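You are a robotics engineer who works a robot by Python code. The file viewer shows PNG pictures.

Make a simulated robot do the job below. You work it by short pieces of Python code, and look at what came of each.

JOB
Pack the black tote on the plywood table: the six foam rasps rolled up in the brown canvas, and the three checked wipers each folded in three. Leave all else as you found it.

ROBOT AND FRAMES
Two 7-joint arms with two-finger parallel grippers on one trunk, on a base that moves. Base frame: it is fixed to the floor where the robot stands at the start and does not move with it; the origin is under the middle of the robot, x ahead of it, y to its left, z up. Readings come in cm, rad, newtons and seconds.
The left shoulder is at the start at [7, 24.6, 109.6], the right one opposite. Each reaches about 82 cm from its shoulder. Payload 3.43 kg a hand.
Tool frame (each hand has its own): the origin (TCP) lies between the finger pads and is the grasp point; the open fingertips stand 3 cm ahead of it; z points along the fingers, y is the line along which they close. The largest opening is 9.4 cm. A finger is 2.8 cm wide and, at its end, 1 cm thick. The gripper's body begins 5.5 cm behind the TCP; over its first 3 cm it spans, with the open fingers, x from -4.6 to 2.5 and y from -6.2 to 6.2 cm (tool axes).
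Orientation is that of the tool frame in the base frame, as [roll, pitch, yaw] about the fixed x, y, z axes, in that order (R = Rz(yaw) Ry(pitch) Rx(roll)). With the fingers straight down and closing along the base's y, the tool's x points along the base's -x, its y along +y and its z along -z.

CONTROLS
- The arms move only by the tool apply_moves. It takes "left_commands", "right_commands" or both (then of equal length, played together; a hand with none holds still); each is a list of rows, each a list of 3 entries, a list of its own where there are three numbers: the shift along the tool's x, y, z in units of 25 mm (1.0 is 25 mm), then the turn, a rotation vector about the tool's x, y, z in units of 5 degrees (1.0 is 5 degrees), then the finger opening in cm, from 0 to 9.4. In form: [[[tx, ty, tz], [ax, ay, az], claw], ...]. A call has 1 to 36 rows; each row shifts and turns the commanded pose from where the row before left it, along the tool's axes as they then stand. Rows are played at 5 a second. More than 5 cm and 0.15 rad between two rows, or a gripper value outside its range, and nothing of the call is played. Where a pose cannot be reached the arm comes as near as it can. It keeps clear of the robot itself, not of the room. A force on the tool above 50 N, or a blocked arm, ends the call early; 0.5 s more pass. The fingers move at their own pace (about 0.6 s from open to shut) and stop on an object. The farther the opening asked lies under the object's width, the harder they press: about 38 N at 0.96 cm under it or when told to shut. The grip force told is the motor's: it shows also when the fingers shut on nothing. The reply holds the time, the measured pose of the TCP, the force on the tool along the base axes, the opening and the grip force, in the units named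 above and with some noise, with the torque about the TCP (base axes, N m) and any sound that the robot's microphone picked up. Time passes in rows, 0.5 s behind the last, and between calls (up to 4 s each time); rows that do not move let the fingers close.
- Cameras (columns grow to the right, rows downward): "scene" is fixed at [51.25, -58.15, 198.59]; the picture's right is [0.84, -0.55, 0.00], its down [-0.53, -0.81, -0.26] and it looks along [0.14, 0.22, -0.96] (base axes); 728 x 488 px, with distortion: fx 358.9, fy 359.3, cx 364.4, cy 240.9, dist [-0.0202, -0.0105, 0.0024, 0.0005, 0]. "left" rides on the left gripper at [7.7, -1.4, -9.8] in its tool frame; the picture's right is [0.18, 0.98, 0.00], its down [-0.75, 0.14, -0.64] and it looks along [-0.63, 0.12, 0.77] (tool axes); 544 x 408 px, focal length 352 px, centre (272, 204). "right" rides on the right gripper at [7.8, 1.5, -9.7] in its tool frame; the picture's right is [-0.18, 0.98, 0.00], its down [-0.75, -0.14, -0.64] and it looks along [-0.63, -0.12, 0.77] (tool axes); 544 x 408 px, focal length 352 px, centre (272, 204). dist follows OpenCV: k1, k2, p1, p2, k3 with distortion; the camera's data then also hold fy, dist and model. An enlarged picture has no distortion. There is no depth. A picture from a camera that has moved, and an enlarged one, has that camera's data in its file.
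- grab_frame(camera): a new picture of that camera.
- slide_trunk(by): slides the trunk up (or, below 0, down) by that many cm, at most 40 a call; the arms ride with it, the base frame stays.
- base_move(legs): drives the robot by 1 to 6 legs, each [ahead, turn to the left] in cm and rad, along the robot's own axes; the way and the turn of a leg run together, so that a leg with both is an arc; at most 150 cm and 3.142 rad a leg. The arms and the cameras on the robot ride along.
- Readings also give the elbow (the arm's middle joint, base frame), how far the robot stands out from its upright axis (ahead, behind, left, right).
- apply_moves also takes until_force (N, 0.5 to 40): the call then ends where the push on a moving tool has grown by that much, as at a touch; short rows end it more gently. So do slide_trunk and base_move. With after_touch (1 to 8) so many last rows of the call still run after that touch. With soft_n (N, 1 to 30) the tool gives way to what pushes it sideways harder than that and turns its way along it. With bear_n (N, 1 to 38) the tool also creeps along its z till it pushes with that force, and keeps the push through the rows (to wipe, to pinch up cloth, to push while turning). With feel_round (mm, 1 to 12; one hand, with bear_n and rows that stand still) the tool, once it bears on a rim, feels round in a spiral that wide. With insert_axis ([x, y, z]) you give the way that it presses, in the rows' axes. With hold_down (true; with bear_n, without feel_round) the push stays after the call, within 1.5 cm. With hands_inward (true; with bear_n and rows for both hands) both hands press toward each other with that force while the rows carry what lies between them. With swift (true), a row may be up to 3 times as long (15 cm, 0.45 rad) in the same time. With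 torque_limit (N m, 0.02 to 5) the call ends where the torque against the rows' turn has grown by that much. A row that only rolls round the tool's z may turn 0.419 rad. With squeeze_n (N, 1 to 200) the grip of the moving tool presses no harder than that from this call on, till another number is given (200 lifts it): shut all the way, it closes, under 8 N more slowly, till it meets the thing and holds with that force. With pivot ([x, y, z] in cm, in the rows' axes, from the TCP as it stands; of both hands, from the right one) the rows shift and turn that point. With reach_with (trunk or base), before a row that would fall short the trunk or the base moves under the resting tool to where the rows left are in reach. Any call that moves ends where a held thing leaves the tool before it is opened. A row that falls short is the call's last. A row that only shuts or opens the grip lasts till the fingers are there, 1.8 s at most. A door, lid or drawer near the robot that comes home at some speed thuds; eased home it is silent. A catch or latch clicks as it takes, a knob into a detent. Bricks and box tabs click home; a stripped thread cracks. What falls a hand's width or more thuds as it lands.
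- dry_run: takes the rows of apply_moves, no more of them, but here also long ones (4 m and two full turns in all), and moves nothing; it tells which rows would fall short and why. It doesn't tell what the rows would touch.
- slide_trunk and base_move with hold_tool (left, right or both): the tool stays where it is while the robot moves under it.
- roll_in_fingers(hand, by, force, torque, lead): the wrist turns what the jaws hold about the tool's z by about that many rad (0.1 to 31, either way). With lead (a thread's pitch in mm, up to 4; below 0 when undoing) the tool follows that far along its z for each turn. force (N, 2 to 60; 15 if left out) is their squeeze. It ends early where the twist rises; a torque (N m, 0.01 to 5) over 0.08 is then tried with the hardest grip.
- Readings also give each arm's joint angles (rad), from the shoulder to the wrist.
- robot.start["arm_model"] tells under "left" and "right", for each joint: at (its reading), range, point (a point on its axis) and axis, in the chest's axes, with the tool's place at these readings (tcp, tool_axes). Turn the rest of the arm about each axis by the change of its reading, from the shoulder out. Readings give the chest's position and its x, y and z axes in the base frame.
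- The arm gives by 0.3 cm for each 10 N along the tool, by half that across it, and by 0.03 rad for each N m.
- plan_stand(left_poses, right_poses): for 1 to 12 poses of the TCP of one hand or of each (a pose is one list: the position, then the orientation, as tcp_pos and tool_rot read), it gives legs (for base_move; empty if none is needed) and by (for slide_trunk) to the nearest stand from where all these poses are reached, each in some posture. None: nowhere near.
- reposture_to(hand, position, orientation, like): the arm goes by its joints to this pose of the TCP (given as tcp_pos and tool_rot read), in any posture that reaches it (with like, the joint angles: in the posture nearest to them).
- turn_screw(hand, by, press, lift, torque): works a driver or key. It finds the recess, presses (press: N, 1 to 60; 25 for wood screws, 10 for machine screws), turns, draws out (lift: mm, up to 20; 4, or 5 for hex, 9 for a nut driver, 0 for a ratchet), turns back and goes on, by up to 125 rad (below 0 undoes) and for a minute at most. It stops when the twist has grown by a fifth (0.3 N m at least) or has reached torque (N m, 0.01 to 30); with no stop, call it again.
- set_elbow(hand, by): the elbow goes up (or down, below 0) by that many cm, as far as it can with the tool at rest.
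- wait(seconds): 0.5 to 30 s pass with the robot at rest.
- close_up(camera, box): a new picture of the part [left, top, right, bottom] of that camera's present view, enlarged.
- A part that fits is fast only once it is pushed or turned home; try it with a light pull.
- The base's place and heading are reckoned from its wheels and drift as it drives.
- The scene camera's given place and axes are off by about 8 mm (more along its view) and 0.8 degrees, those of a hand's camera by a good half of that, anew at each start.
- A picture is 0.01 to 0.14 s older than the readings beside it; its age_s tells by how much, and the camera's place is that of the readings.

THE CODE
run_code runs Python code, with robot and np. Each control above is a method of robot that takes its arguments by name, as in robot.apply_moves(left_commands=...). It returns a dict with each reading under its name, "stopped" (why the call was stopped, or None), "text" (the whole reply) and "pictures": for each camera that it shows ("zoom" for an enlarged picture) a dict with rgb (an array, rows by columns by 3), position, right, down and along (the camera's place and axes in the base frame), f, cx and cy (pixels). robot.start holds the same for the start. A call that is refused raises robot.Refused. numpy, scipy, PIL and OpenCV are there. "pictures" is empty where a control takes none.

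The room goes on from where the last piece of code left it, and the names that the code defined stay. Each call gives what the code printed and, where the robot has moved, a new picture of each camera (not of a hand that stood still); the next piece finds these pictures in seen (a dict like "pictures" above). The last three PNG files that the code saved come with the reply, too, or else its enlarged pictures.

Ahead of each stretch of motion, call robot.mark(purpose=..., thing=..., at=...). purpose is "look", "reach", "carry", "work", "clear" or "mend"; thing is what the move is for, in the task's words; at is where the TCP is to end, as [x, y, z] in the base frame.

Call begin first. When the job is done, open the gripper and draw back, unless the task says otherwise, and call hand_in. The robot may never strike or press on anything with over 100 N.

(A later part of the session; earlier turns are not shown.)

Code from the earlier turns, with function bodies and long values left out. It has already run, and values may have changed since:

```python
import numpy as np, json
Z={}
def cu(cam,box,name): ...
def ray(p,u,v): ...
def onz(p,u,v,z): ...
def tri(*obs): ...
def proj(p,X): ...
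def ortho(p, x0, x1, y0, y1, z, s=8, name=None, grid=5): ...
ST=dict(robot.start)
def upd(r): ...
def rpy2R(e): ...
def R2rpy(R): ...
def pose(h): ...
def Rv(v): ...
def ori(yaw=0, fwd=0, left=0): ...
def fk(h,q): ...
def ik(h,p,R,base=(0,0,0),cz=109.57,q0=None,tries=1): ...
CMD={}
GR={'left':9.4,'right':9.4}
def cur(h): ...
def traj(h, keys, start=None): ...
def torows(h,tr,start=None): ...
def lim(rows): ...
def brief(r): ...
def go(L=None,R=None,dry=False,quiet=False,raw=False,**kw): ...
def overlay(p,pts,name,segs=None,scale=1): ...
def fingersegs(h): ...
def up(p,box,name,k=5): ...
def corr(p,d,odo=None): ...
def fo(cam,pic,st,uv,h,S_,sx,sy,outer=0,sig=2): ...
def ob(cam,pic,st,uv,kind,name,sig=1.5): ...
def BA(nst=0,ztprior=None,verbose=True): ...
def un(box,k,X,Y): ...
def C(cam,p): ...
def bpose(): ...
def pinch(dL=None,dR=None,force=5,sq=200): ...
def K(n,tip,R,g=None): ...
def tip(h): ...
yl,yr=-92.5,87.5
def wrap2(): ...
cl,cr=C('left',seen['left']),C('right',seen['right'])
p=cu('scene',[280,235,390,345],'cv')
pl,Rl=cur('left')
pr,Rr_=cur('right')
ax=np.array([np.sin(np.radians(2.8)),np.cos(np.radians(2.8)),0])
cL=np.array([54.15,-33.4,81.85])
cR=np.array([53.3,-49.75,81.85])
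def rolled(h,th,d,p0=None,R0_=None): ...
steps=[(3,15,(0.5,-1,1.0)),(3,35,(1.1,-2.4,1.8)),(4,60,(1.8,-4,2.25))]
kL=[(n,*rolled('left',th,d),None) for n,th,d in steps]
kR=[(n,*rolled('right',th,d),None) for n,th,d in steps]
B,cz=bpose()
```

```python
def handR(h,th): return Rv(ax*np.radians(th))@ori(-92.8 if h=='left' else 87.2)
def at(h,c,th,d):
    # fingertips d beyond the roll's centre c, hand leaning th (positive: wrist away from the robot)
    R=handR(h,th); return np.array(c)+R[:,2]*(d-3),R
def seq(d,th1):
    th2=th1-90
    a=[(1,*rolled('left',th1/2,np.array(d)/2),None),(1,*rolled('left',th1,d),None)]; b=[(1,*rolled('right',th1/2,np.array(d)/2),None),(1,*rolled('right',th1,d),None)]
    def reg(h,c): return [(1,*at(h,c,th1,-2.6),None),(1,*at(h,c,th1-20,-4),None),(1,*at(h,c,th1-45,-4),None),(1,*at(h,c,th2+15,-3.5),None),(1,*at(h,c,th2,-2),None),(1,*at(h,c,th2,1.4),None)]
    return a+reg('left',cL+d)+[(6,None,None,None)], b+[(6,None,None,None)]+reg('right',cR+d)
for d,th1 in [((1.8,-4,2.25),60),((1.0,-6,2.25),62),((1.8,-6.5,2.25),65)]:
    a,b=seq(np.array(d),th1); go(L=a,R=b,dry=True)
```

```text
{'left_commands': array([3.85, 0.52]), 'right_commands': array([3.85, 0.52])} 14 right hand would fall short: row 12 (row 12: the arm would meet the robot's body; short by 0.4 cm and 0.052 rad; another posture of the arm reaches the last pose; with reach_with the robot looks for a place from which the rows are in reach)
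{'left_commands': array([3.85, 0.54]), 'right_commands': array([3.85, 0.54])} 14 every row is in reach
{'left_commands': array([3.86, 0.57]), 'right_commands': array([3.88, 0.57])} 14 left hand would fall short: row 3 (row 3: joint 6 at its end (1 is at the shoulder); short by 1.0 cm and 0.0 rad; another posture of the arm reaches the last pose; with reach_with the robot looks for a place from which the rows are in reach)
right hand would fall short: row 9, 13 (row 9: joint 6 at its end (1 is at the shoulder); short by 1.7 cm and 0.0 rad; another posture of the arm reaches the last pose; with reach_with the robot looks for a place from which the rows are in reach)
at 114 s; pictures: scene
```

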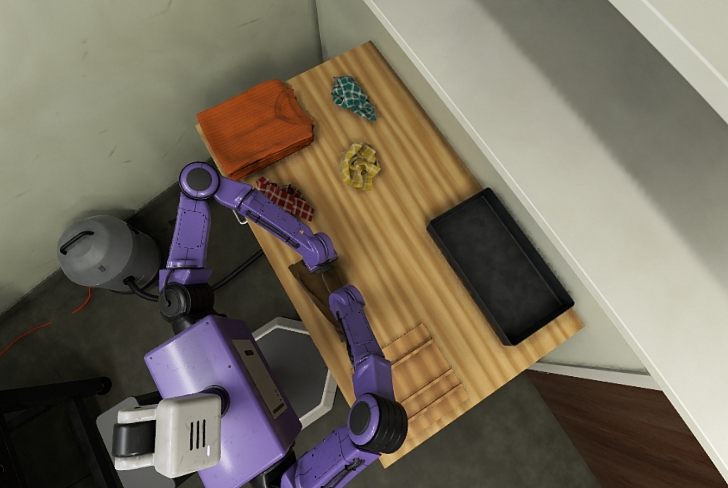

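```python
D=np.array((1.0,-6,2.3)); TH=62
steps=[(3,14,(0.25,-1.2,1.1)),(4,36,(0.6,-3.5,1.9)),(4,TH,D)]
kL=[(n,*rolled('left',th,d),None) for n,th,d in steps]; kR=[(n,*rolled('right',th,d),None) for n,th,d in steps]
robot.mark(purpose='work',thing='canvas roll',at=list(map(float,kR[-1][1])))
r=go(L=kL,R=kR,squeeze_n=28)
p=cu('scene',[280,235,390,360],'cv')
```

```text
t 117.2 stopped: None
  left [56.71, -39.4, 84.74] [-2.051, -0.007, 1.525] F [0.0, -1.8, -2.0] w 3.34 21.3 q [1.693, 0.234, 0.778, 1.107, 0.492, -2.468, -0.066]
  right [55.86, -55.82, 84.65] [2.063, 0.003, -1.613] F [0.6, 1.7, 0.1] w 3.97 21.2 q [1.609, -0.03, 0.852, 0.902, 0.588, -2.388, 0.044]
  ["left joints allow a turn about the tool's z of: [3.491, -3.665]", "right joints allow a turn about the tool's z of: [3.316, -3.665]"]
at 117 s; pictures: scene, right, left, cv.png
```

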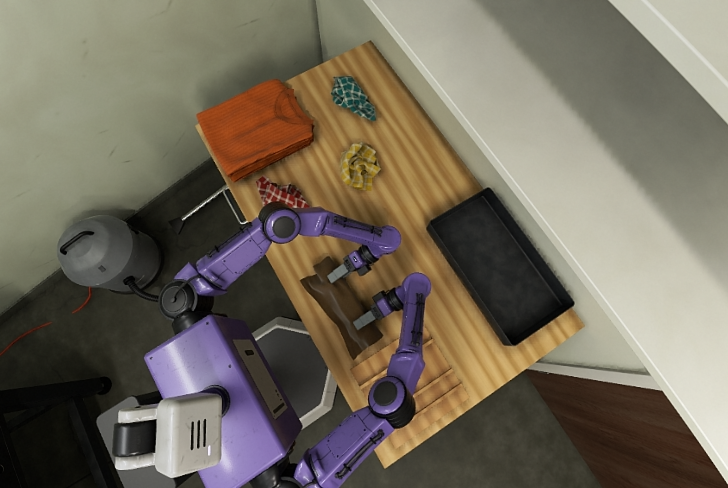

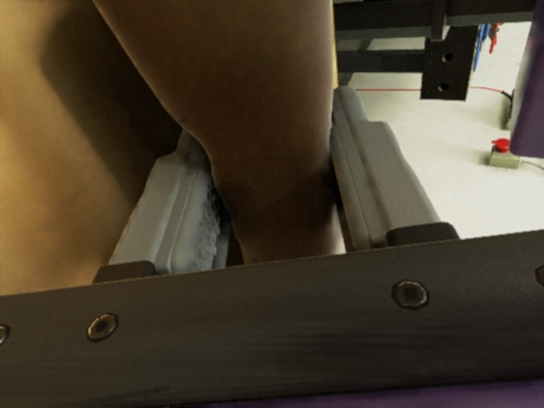

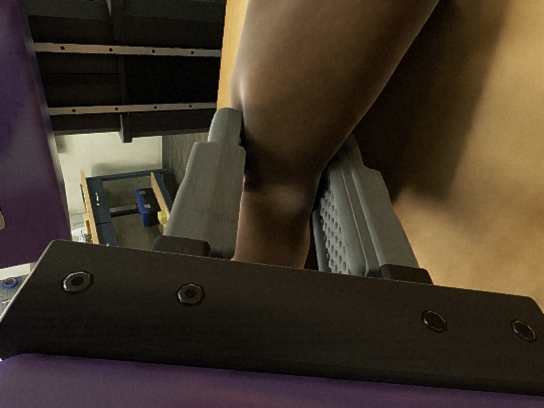

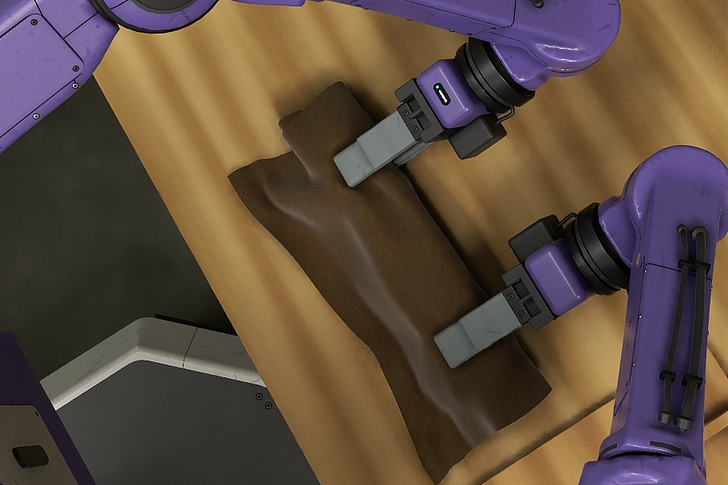

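```python
ortho(C('scene',p),42,66,-68,-28,84,s=24,name='a',grid=2)
g=robot.grab_frame(camera='left'); print(g['text']); print(ST['left_wrist_torque'],ST['right_wrist_torque'])
cu('scene',[305,250,350,290],'b')
cu('scene',[335,320,395,365],'c')
```

```text
taken
[0.22, -0.2, -0.19] [0.01, -0.13, 0.17]
at 117 s; pictures: a.png, b.png, c.png
```

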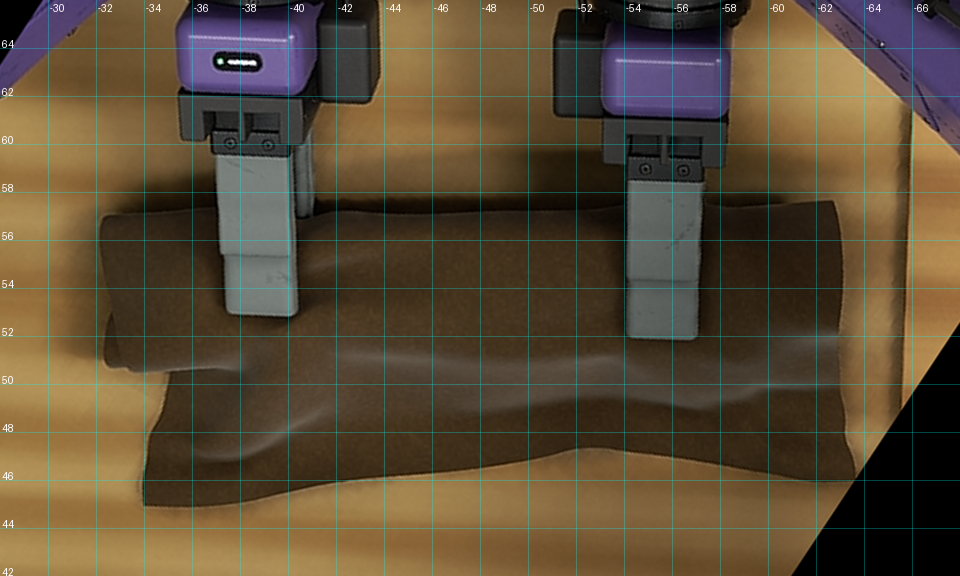

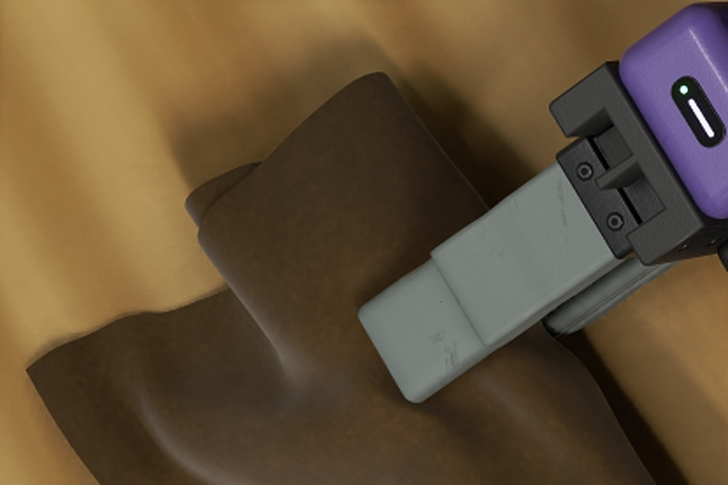

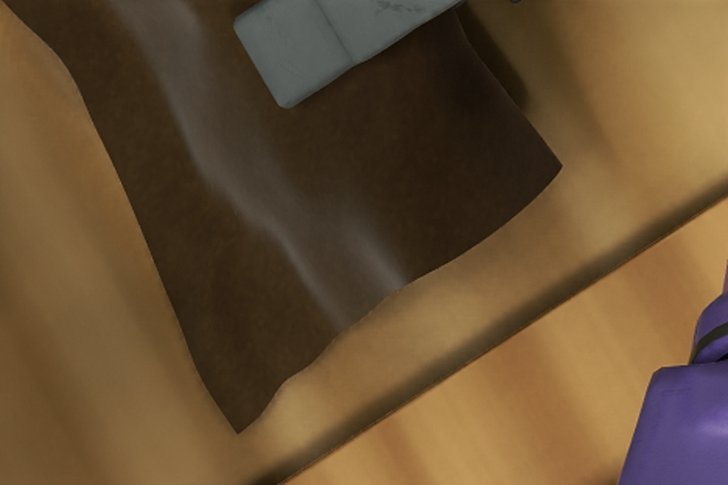

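```python
c1=cL+D; c2=np.array([54.7,c1[1],83.85])
def KA(n,h,c,th,d,g=None): return (n,*at(h,c,th,d),g)
kL=[(2,None,None,4.3),KA(4,'left',c1,TH,-2.8),KA(3,'left',c1,TH-20,-4.2,7.5),KA(4,'left',c2,TH-50,-4.5),KA(3,'left',c2,TH-74,-4.2),KA(3,'left',c2,-28,-2.8)]
go(L=kL+[KA(4,'left',c2,-28,1.15)],dry=True)
robot.mark(purpose='work',thing='canvas roll',at=list(map(float,at('left',c2,-28,1.15)[0])))
r=go(L=kL)
p=cu('scene',[280,235,390,360],'cv')
```

```text
{'left_commands': array([1.37, 0.14])} 23 left hand would fall short: row 19 (row 19: joint 4 at its end (1 is at the shoulder); short by 0.3 cm and 0.035 rad; another posture of the arm reaches the last pose; with reach_with the robot looks for a place from which the rows are in reach)
t 121.8 stopped: None
  left [52.22, -39.14, 89.04] [2.693, 0.004, 1.517] F [1.1, -1.0, 0.6] w 7.54 0.0 q [2.251, 0.827, 0.808, 2.512, -1.623, -1.278, 0.471]
  right [55.86, -55.8, 84.59] [2.065, -0.004, -1.614] F [1.1, 1.8, -2.1] w 3.95 20.7 q [1.611, -0.031, 0.85, 0.904, 0.586, -2.386, 0.049]
  ["left joints allow a turn about the tool's z of: [3.491, -2.443]"]
at 122 s; pictures: scene, left, cv.png
```

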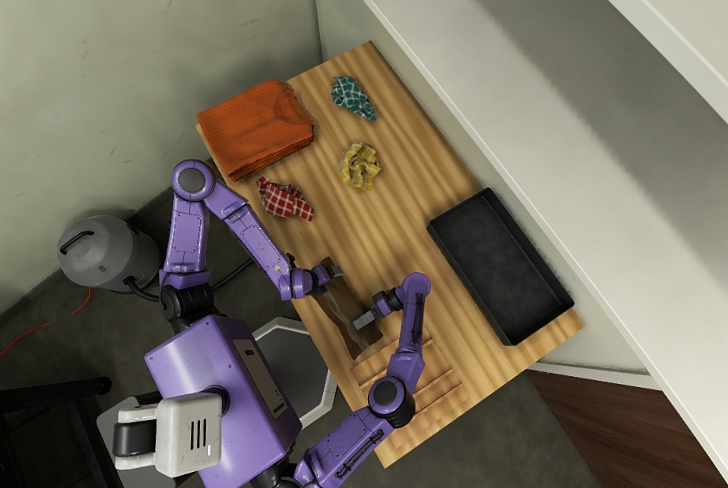

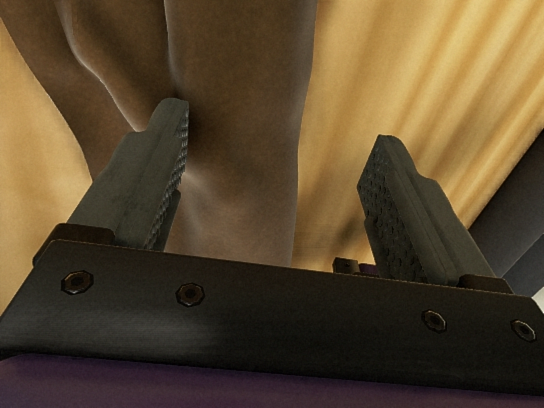

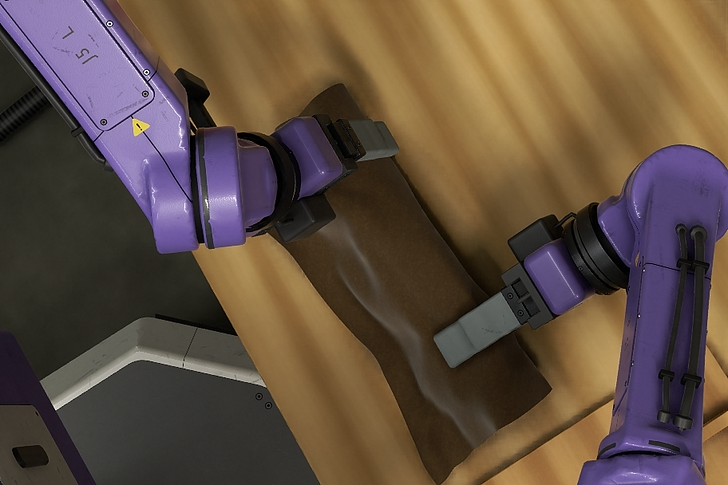

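```python
cl=C('left',seen['left']); pL,RL=pose('left')
def onplane(p,u,v,P,n):
    o,d=ray(p,u,v); return o+d*((np.array(P)-o)@n)/(d@n)
for q in[(170,50),(178,100),(185,150),(316,20),(308,80),(298,150),(295,230)]:
    X=onplane(cl,*q,c2,RL[:,2]); print(q,X,RL.T@(X-c2))
ortho(C('scene',p),42,66,-68,-28,83.5,s=24,name='a',grid=2)
```

```text
(170, 50) [ 50.15 -36.79  81.59] [ 2.37 -5.2  -0.  ]
(178, 100) [ 50.37 -38.98  81.76] [ 0.19 -4.82 -0.  ]
(185, 150) [ 50.59 -41.65  81.94] [-2.46 -4.42 -0.  ]
(316, 20) [ 55.45 -34.8   84.07] [ 4.64  0.56 -0.  ]
(308, 80) [ 55.59 -37.22  84.21] [2.23 0.85 0.  ]
(298, 150) [ 55.76 -40.83  84.4 ] [-1.37  1.26 -0.  ]
(295, 230) [ 56.49 -46.45  84.92] [-6.95  2.41  0.  ]
at 122 s; pictures: a.png
```

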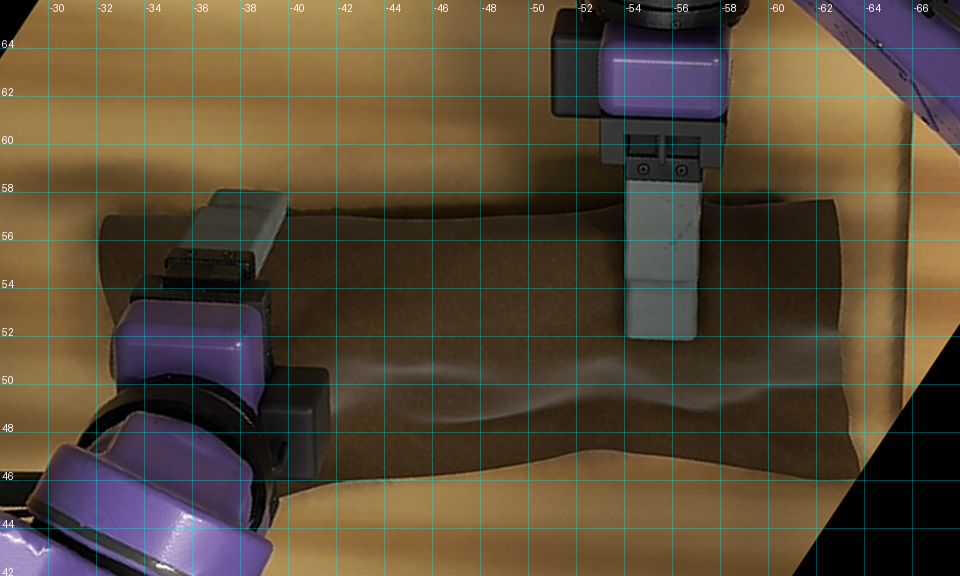

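```python
Rl2=handR('left',-8)
kL=[K(3,(53.5,-39.4,84.6),handR('left',-14),8.2),K(4,(53.75,-39.4,81.15),Rl2)]
robot.mark(purpose='work',thing='canvas roll',at=[53.4,-39.4,83.8])
r=go(L=kL,quiet=True); print(ST['left_ft_force'],tip('left'))
if ST['left_ft_force'][2]<4:
    r=go(L=[K(3,(53.9,-39.4,80.85),Rl2,0.0),(1,None,None,None)],squeeze_n=12)
p=cu('scene',[280,235,390,360],'cv')
```

```text
[-0.1, -0.4, 0.7] [ 53.74 -39.42  81.15]
t 125.1 stopped: None
  left [53.52, -39.36, 83.8] [3.004, -0.002, 1.522] F [-0.5, -0.2, 0.7] w 6.14 0.1 q [2.087, 0.724, 0.822, 2.248, -1.325, -1.19, 0.159]
  right [55.88, -55.81, 84.59] [2.065, -0.004, -1.618] F [1.3, 1.8, -2.2] w 3.95 20.4 q [1.609, -0.031, 0.85, 0.902, 0.585, -2.382, 0.047]
  ["left joints allow a turn about the tool's z of: [3.142, -4.538]"]
at 125 s; pictures: scene, left, cv.png
```

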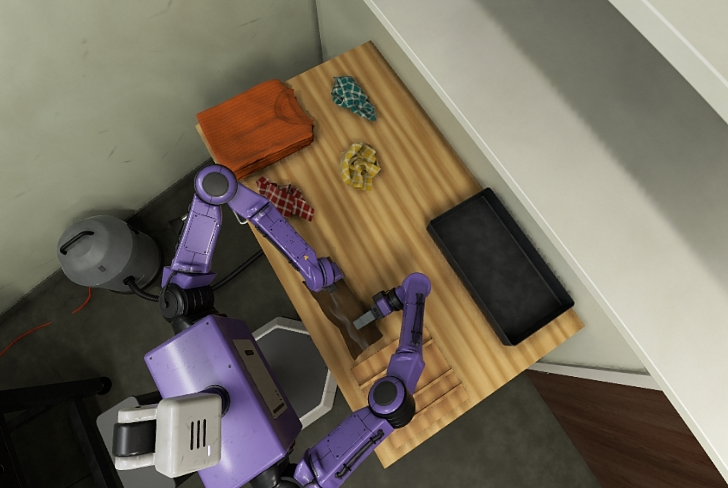

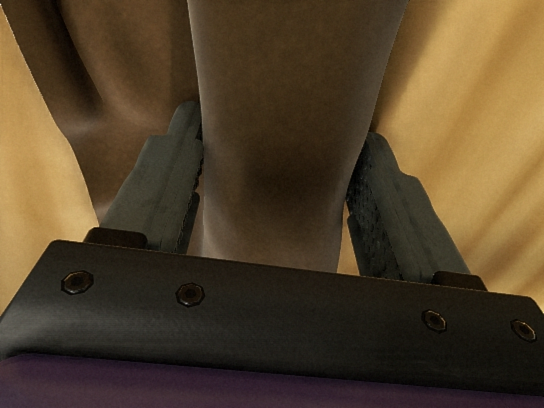

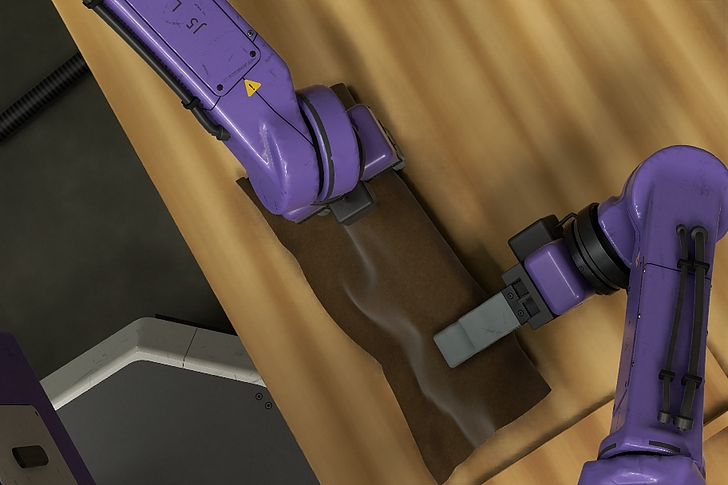

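```python
r=upd(robot.wait(seconds=0.5)); brief(r); print(ST['left_wrist_torque'],ST['right_wrist_torque'])
cu('left',[60,0,480,315],'a')
```

```text
t 125.8 stopped: None
  left [53.48, -39.44, 83.83] [3.005, -0.003, 1.524] F [-0.5, -0.1, 0.6] w 4.97 0.2 q [2.089, 0.721, 0.822, 2.248, -1.321, -1.19, 0.161]
  right [55.91, -55.81, 84.59] [2.068, -0.005, -1.621] F [1.8, 1.6, -2.3] w 3.96 21.0 q [1.611, -0.03, 0.85, 0.904, 0.581, -2.377, 0.045]
[0.0, 0.07, 0.01] [-0.29, -0.31, 0.0]
at 126 s; pictures: scene, left, a.png
```

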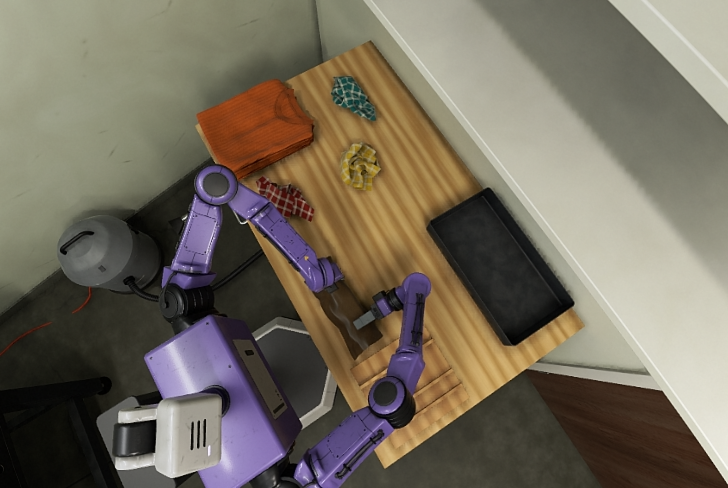

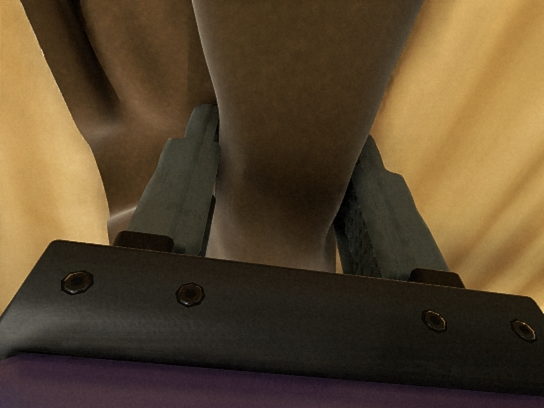

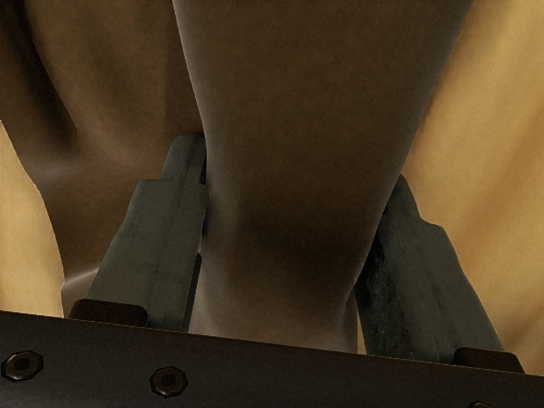

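```python
r=upd(robot.wait(seconds=1.2)); brief(r); print(ST['left_wrist_torque'],ST['right_wrist_torque'])
p=cu('scene',[280,235,390,360],'cv')
```

```text
t 128.7 stopped: None
  left [53.47, -39.4, 83.94] [3.0, -0.002, 1.531] F [0.0, 0.5, 4.5] w 3.66 10.8 q [2.094, 0.723, 0.819, 2.251, -1.326, -1.189, 0.171]
  right [55.8, -55.86, 84.65] [2.068, 0.003, -1.614] F [0.0, 1.1, -1.9] w 3.97 21.5 q [1.613, -0.026, 0.852, 0.909, 0.578, -2.377, 0.037]
[-0.01, -0.02, 0.1] [-0.03, -0.26, 0.18]
at 129 s; pictures: scene, left, cv.png
```

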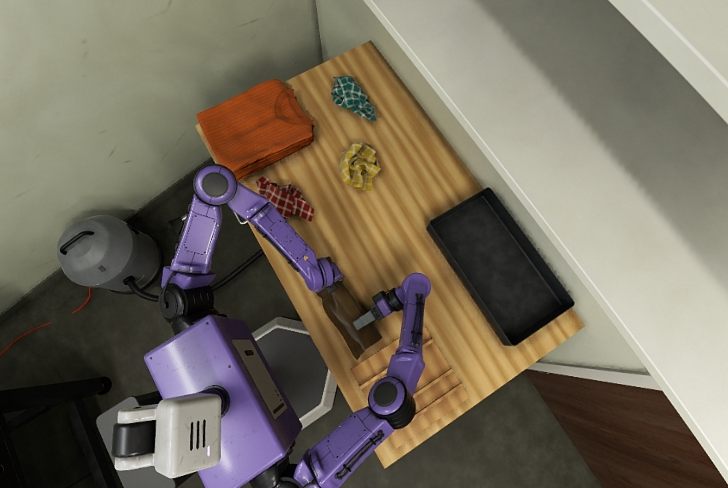

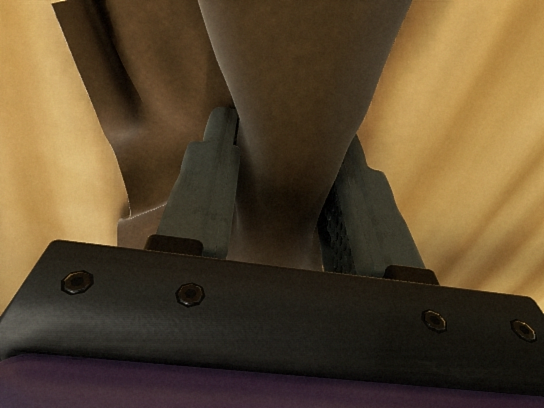

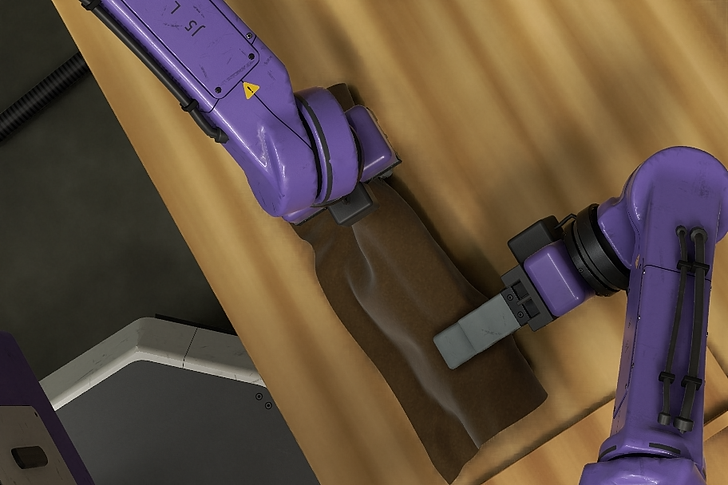

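```python
c1=cR+D; c3=np.array([53.6,c1[1],82.2])
CMD['right']=(kR[-1][1],kR[-1][2])
k=[(2,None,None,4.7),KA(4,'right',c1,TH,-2.8),KA(3,'right',c1,TH-20,-4.2,8.2),KA(3,'right',c3,TH-42,-5.2),KA(3,'right',c3,0,-3.6)]
go(R=k,dry=True)
robot.mark(purpose='work',thing='canvas roll',at=[53.6,-55.75,83.6])
r=go(R=k,squeeze_n=200)
p=cu('scene',[280,235,390,360],'cv')
cr=C('right',robot.grab_frame(camera='right')['pictures']['right'])
ortho(cr,44,62,-64,-46,82.5,s=30,name='a',grid=2)
```

```text
{'right_commands': array([1.38, 0.13])} 15 every row is in reach
t 132.8 stopped: None
  left [53.49, -39.4, 83.88] [3.004, -0.007, 1.524] F [0.8, -0.1, 2.8] w 3.04 9.1 q [2.096, 0.719, 0.819, 2.25, -1.318, -1.19, 0.162]
  right [53.56, -55.83, 88.48] [-3.136, 0.0, -1.62] F [0.4, -0.2, 0.3] w 8.17 0.0 q [2.246, 0.204, 0.883, 1.953, -0.731, -1.091, 0.086]
  ["right joints allow a turn about the tool's z of: [2.618, -4.014]"]
at 133 s; pictures: scene, right, left, cv.png, a.png
```

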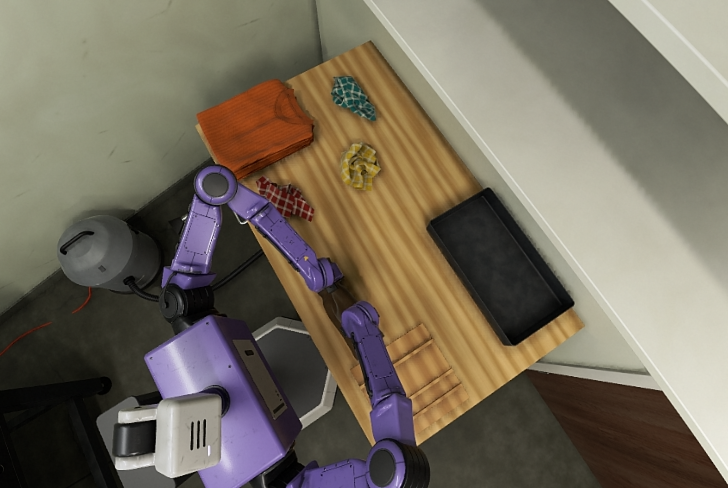

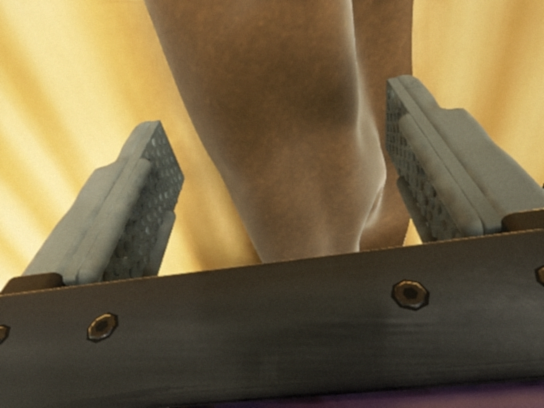

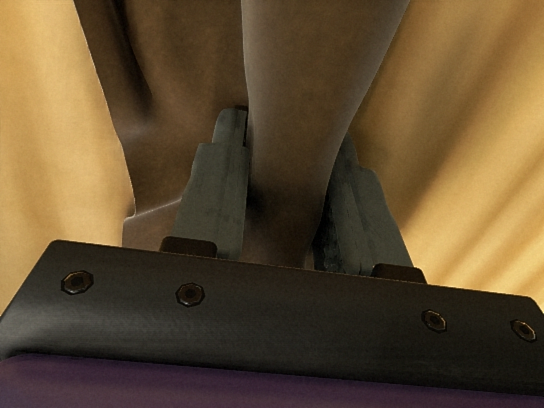

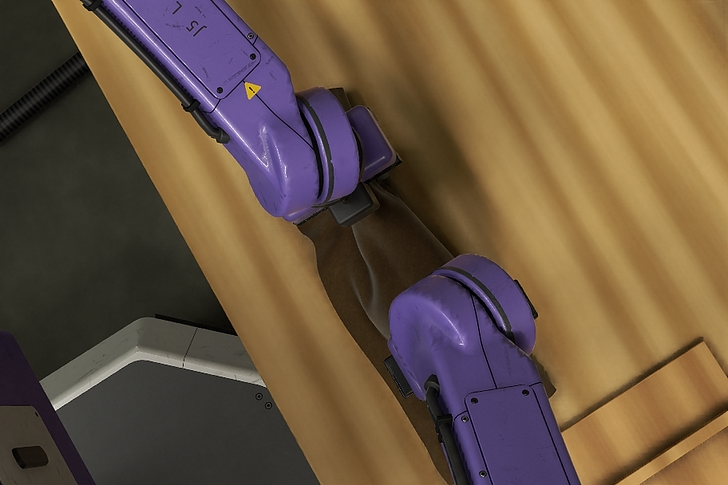

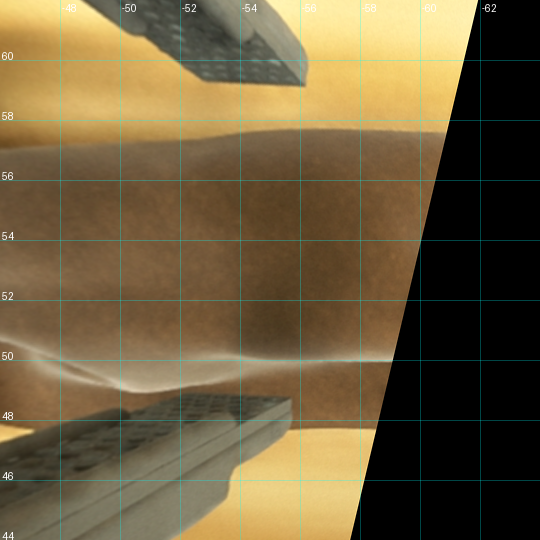

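```python
r=go(R=[K(1,(53.7,-55.7,84.8),handR('right',0),8.8),K(4,(53.7,-55.7,80.75),handR('right',0))],quiet=True); print(ST['right_ft_force'],tip('right'))
if ST['right_ft_force'][2]<4:
    r=go(R=[(7,None,None,0.0)],L=[(7,None,None,0.0)],squeeze_n=20)
p=cu('scene',[280,235,390,360],'cv')
```

```text
[0.4, -0.1, 0.5] [ 53.73 -55.81  80.44]
t 138.3 stopped: None
  left [53.51, -39.44, 83.96] [3.013, -0.003, 1.536] F [5.2, -1.3, 5.0] w 2.95 21.0 q [2.094, 0.716, 0.82, 2.241, -1.304, -1.189, 0.161]
  right [53.54, -55.79, 83.48] [-3.129, -0.007, -1.602] F [-5.7, 0.5, 1.1] w 4.61 18.3 q [2.152, 0.141, 0.822, 1.929, -0.867, -0.981, 0.101]
  ["left joints allow a turn about the tool's z of: [3.142, -4.538]", "right joints allow a turn about the tool's z of: [2.269, -3.491]"]
at 138 s; pictures: scene, right, cv.png
```

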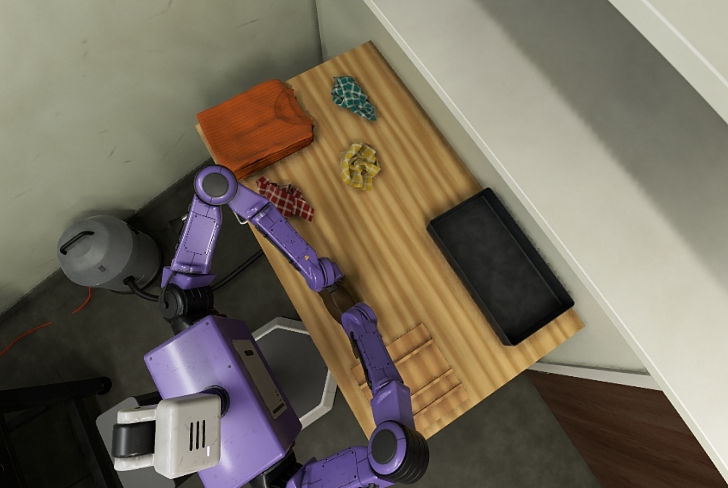

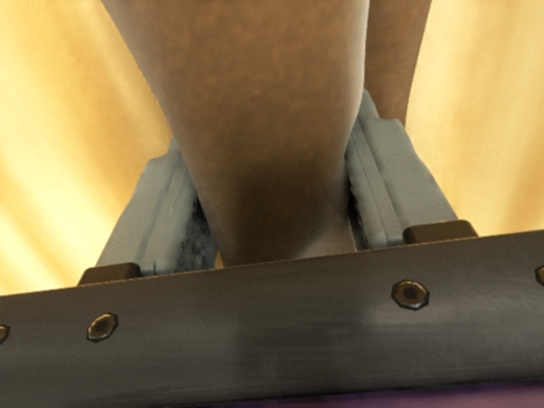

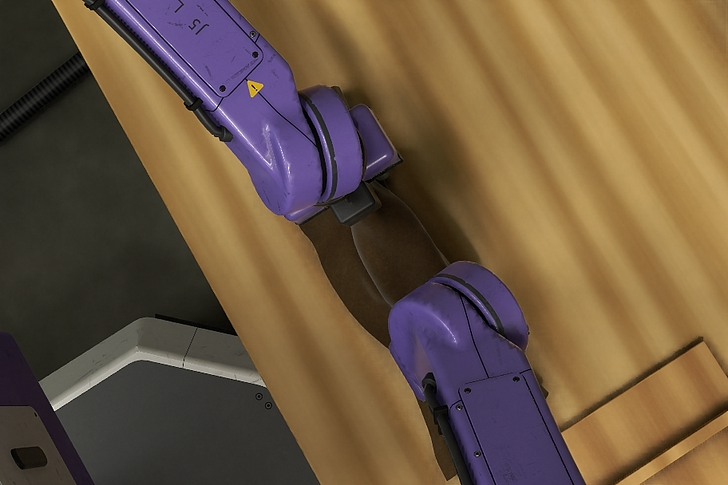

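```python
tc=C('scene',Z['tote'])
for z in (88,89,90): print(z,[onz(tc,*q,z)[:2] for q in [(173,123),(332,33),(567,348),(400,462)]])
print([onz(tc,*q,80.3)[:2] for q in [(163,146),(318,58),(529,350),(375,458)]])
robot.mark(purpose='carry',thing='canvas roll with the six rasps',at=[56,-56.5,90])
pl,Rl=cur('left'); pr,Rr_=cur('right')
r=go(L=[(5,pl+[2.3,-1,6.5],None,None)],R=[(5,pr+[1.6,-1,6.5],None,None)])
print(ST['left_wrist_torque'],ST['right_wrist_torque'])
p=cu('scene',[280,235,390,360],'cv')
```

```text
88 [array([ 90.29, -41.18]), array([113.94, -42.57]), array([112.04, -87.91]), array([ 87.92, -86.92])]
89 [array([ 89.93, -41.35]), array([113.37, -42.72]), array([111.48, -87.65]), array([ 87.58, -86.67])]
90 [array([ 89.57, -41.51]), array([112.79, -42.87]), array([110.92, -87.39]), array([ 87.24, -86.42])]
[array([ 90.13, -41.72]), array([114.55, -43.18]), array([112.25, -87.5 ]), array([ 88.33, -86.85])]
t 140.0 stopped: stopped in row 5 (right hand): the held thing left the tool; the commanded pose is now the measured one
  left [55.78, -40.46, 90.27] [3.007, -0.005, 1.525] F [0.2, -0.2, -1.9] w 2.5 18.1 q [2.204, 0.71, 0.909, 2.18, -1.061, -1.304, 0.072]
  right [55.27, -56.79, 89.94] [-3.14, -0.002, -1.616] F [0.3, 0.2, -0.8] w 2.86 0.1 q [2.248, 0.246, 0.89, 1.915, -0.693, -1.154, 0.037]
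  ["left joints allow a turn about the tool's z of: [3.316, -4.363]", "right joints allow a turn about the tool's z of: [2.793, -4.014]", 'stopped in row 5 (right hand): the held thing left the tool; the commanded pose is now the measured one']
[0.0, 0.1, -0.06] [-0.03, 0.05, 0.0]
at 140 s; pictures: scene, right, left, cv.png
```

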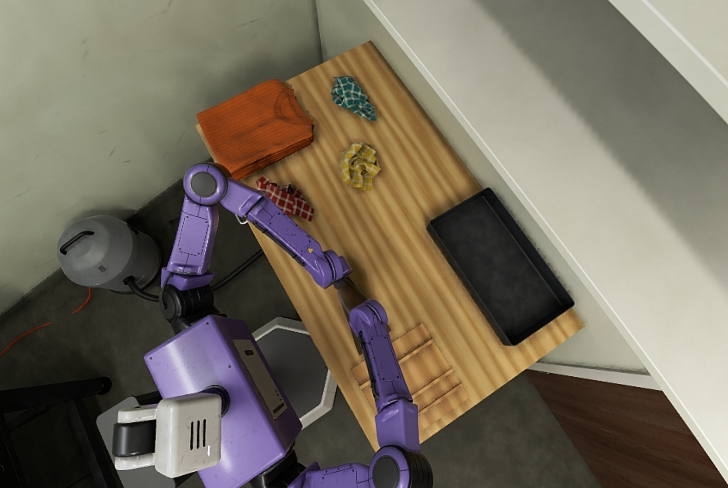

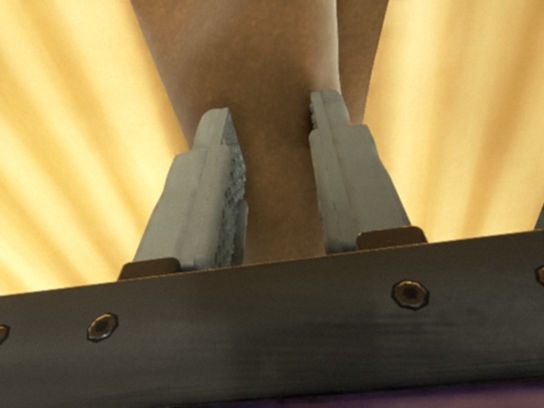

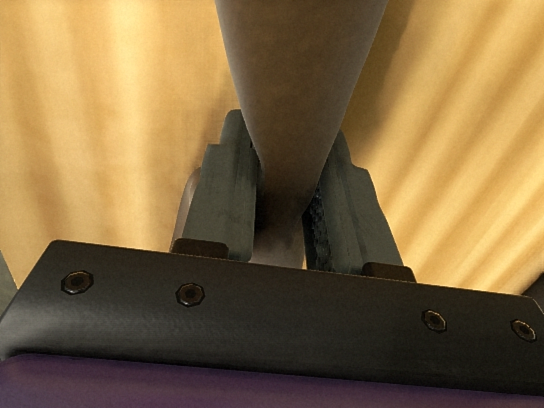

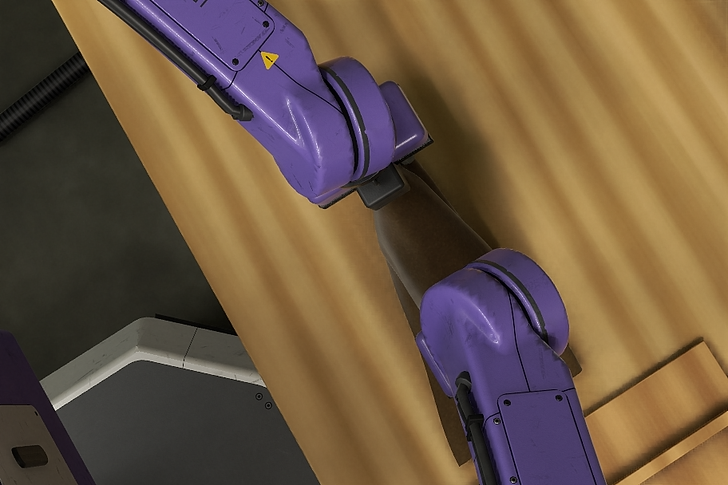

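```python
ortho(C('scene',p),42,66,-68,-28,82,s=24,name='a',grid=2)
cr=C('right',seen['right']); ortho(cr,44,64,-64,-44,82.5,s=30,name='b',grid=2)
cu('scene',[335,325,395,370],'c')
```

```text
at 141 s; pictures: a.png, b.png, c.png
```

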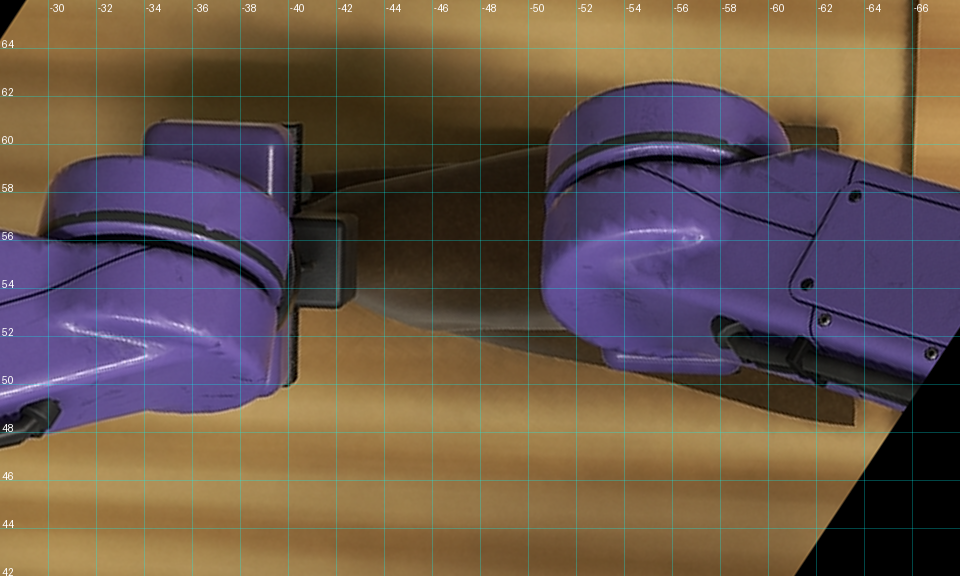

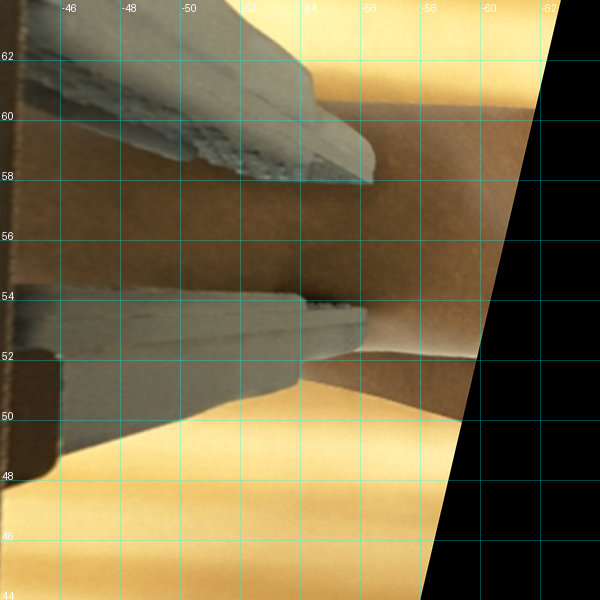

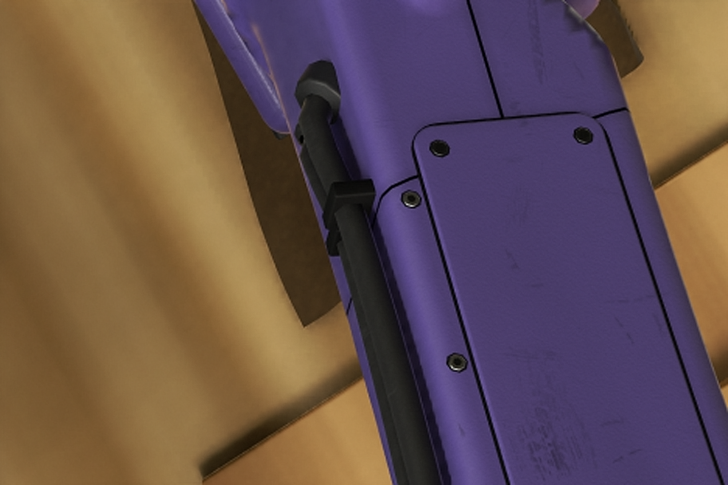

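```python
CMD.clear(); GR['right']=2.86
robot.mark(purpose='mend',thing='canvas roll with the six rasps',at=[56.3,-55.5,88.5])
pl,Rl=cur('left')
kL=[(6,pl+[0.1,0,-5.0],ori(-91,4),None)]
kR=[(6,(56.3,-55.6,89.3),ori(90),9.4)]
r=go(L=kL,R=kR)
p=cu('scene',[280,235,390,360],'cv')
cr=C('right',robot.grab_frame(camera='right')['pictures']['right']); ortho(cr,44,64,-64,-44,82.5,s=30,name='b',grid=2)
```

```text
t 143.4 stopped: None
  left [55.88, -40.48, 85.75] [3.063, 0.002, 1.555] F [-0.7, 1.8, 11.7] w 2.38 19.4 q [2.086, 0.67, 0.88, 2.117, -1.126, -1.239, 0.07]
  right [56.27, -55.62, 89.34] [-3.14, -0.004, -1.569] F [0.2, -0.2, -0.3] w 9.4 0.1 q [2.203, 0.204, 0.901, 1.845, -0.691, -1.166, -0.017]
  ["left joints allow a turn about the tool's z of: [3.142, -4.363]", "right joints allow a turn about the tool's z of: [2.618, -3.84]"]
at 143 s; pictures: scene, right, left, cv.png, b.png
```

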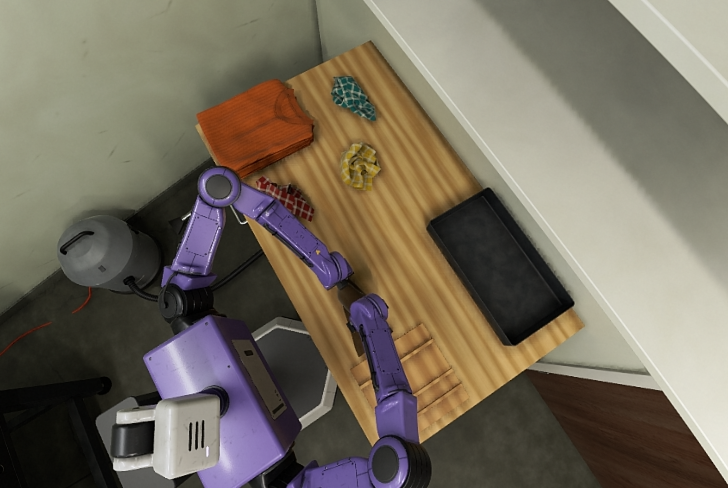

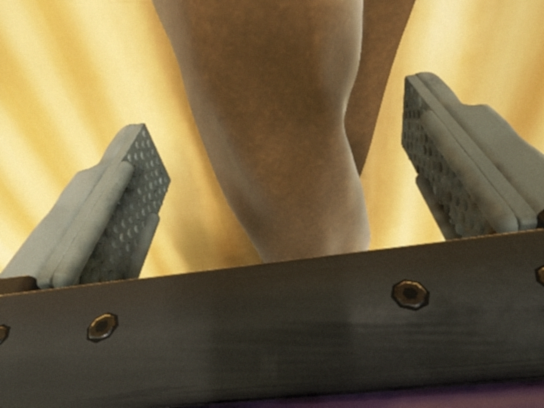

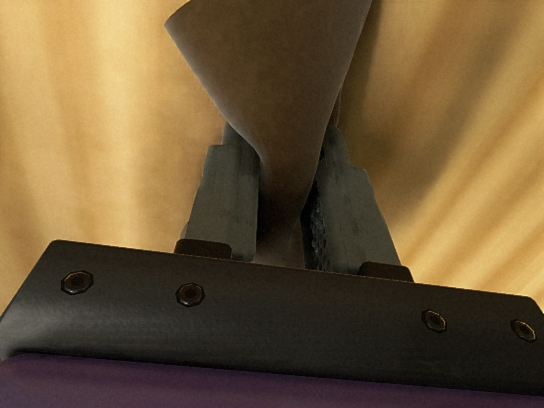

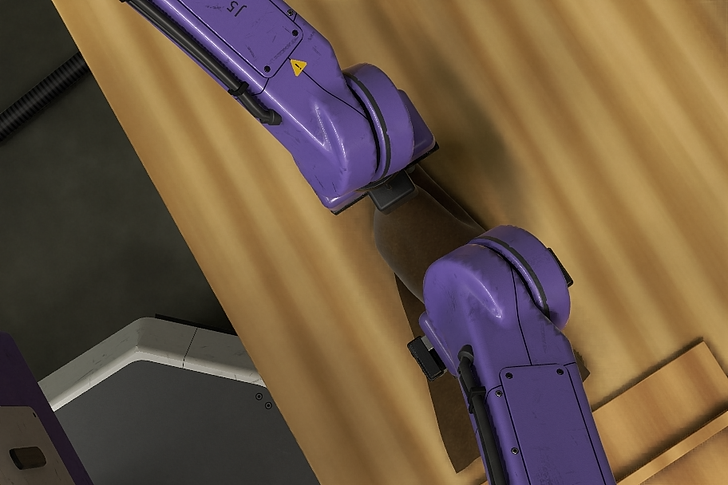

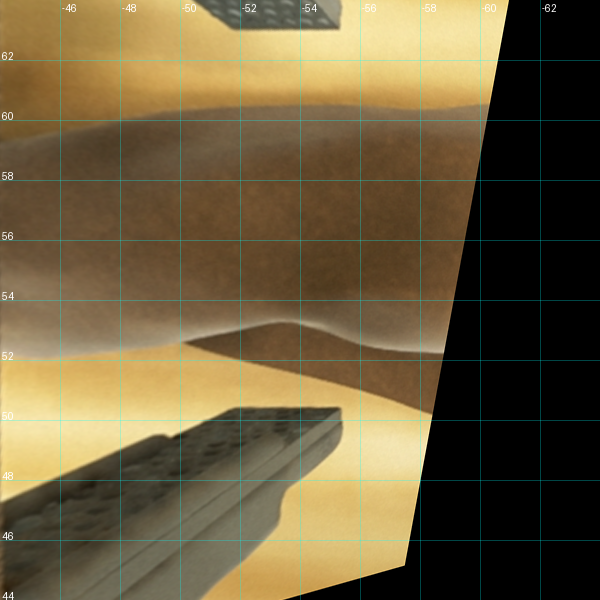

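```python
robot.mark(purpose='mend',thing='canvas roll with the six rasps',at=[56.4,-55.4,83.4])
CMD.pop('left',None); pl,Rl=pose('left')
r=go(R=[K(6,(56.5,-55.4,80.6),ori(90))],L=[(6,pl+[0,0,0.15],None,None)],quiet=True); print(ST['right_ft_force'],tip('right'),ST['left_ft_force'])
if ST['right_ft_force'][2]<5:
    r=go(R=[(2,None,None,6.5),(2,None,None,4.5),(3,None,None,0.0)],squeeze_n=200)
p=cu('scene',[280,235,390,360],'cv')
```

```text
[-0.1, 0.3, 0.1] [ 56.51 -55.46  80.64] [0.1, 0.2, 8.0]
t 147.6 stopped: None
  left [55.83, -40.43, 85.71] [3.067, 0.002, 1.56] F [0.9, 0.2, 5.4] w 2.03 18.2 q [2.086, 0.668, 0.876, 2.117, -1.124, -1.237, 0.072]
  right [56.58, -55.38, 84.15] [-3.138, 0.005, -1.576] F [1.0, 0.5, 13.6] w 3.59 35.4 q [2.098, 0.157, 0.845, 1.812, -0.812, -1.051, -0.007]
  ["right joints allow a turn about the tool's z of: [2.443, -3.316]"]
at 148 s; pictures: scene, right, left, cv.png
```

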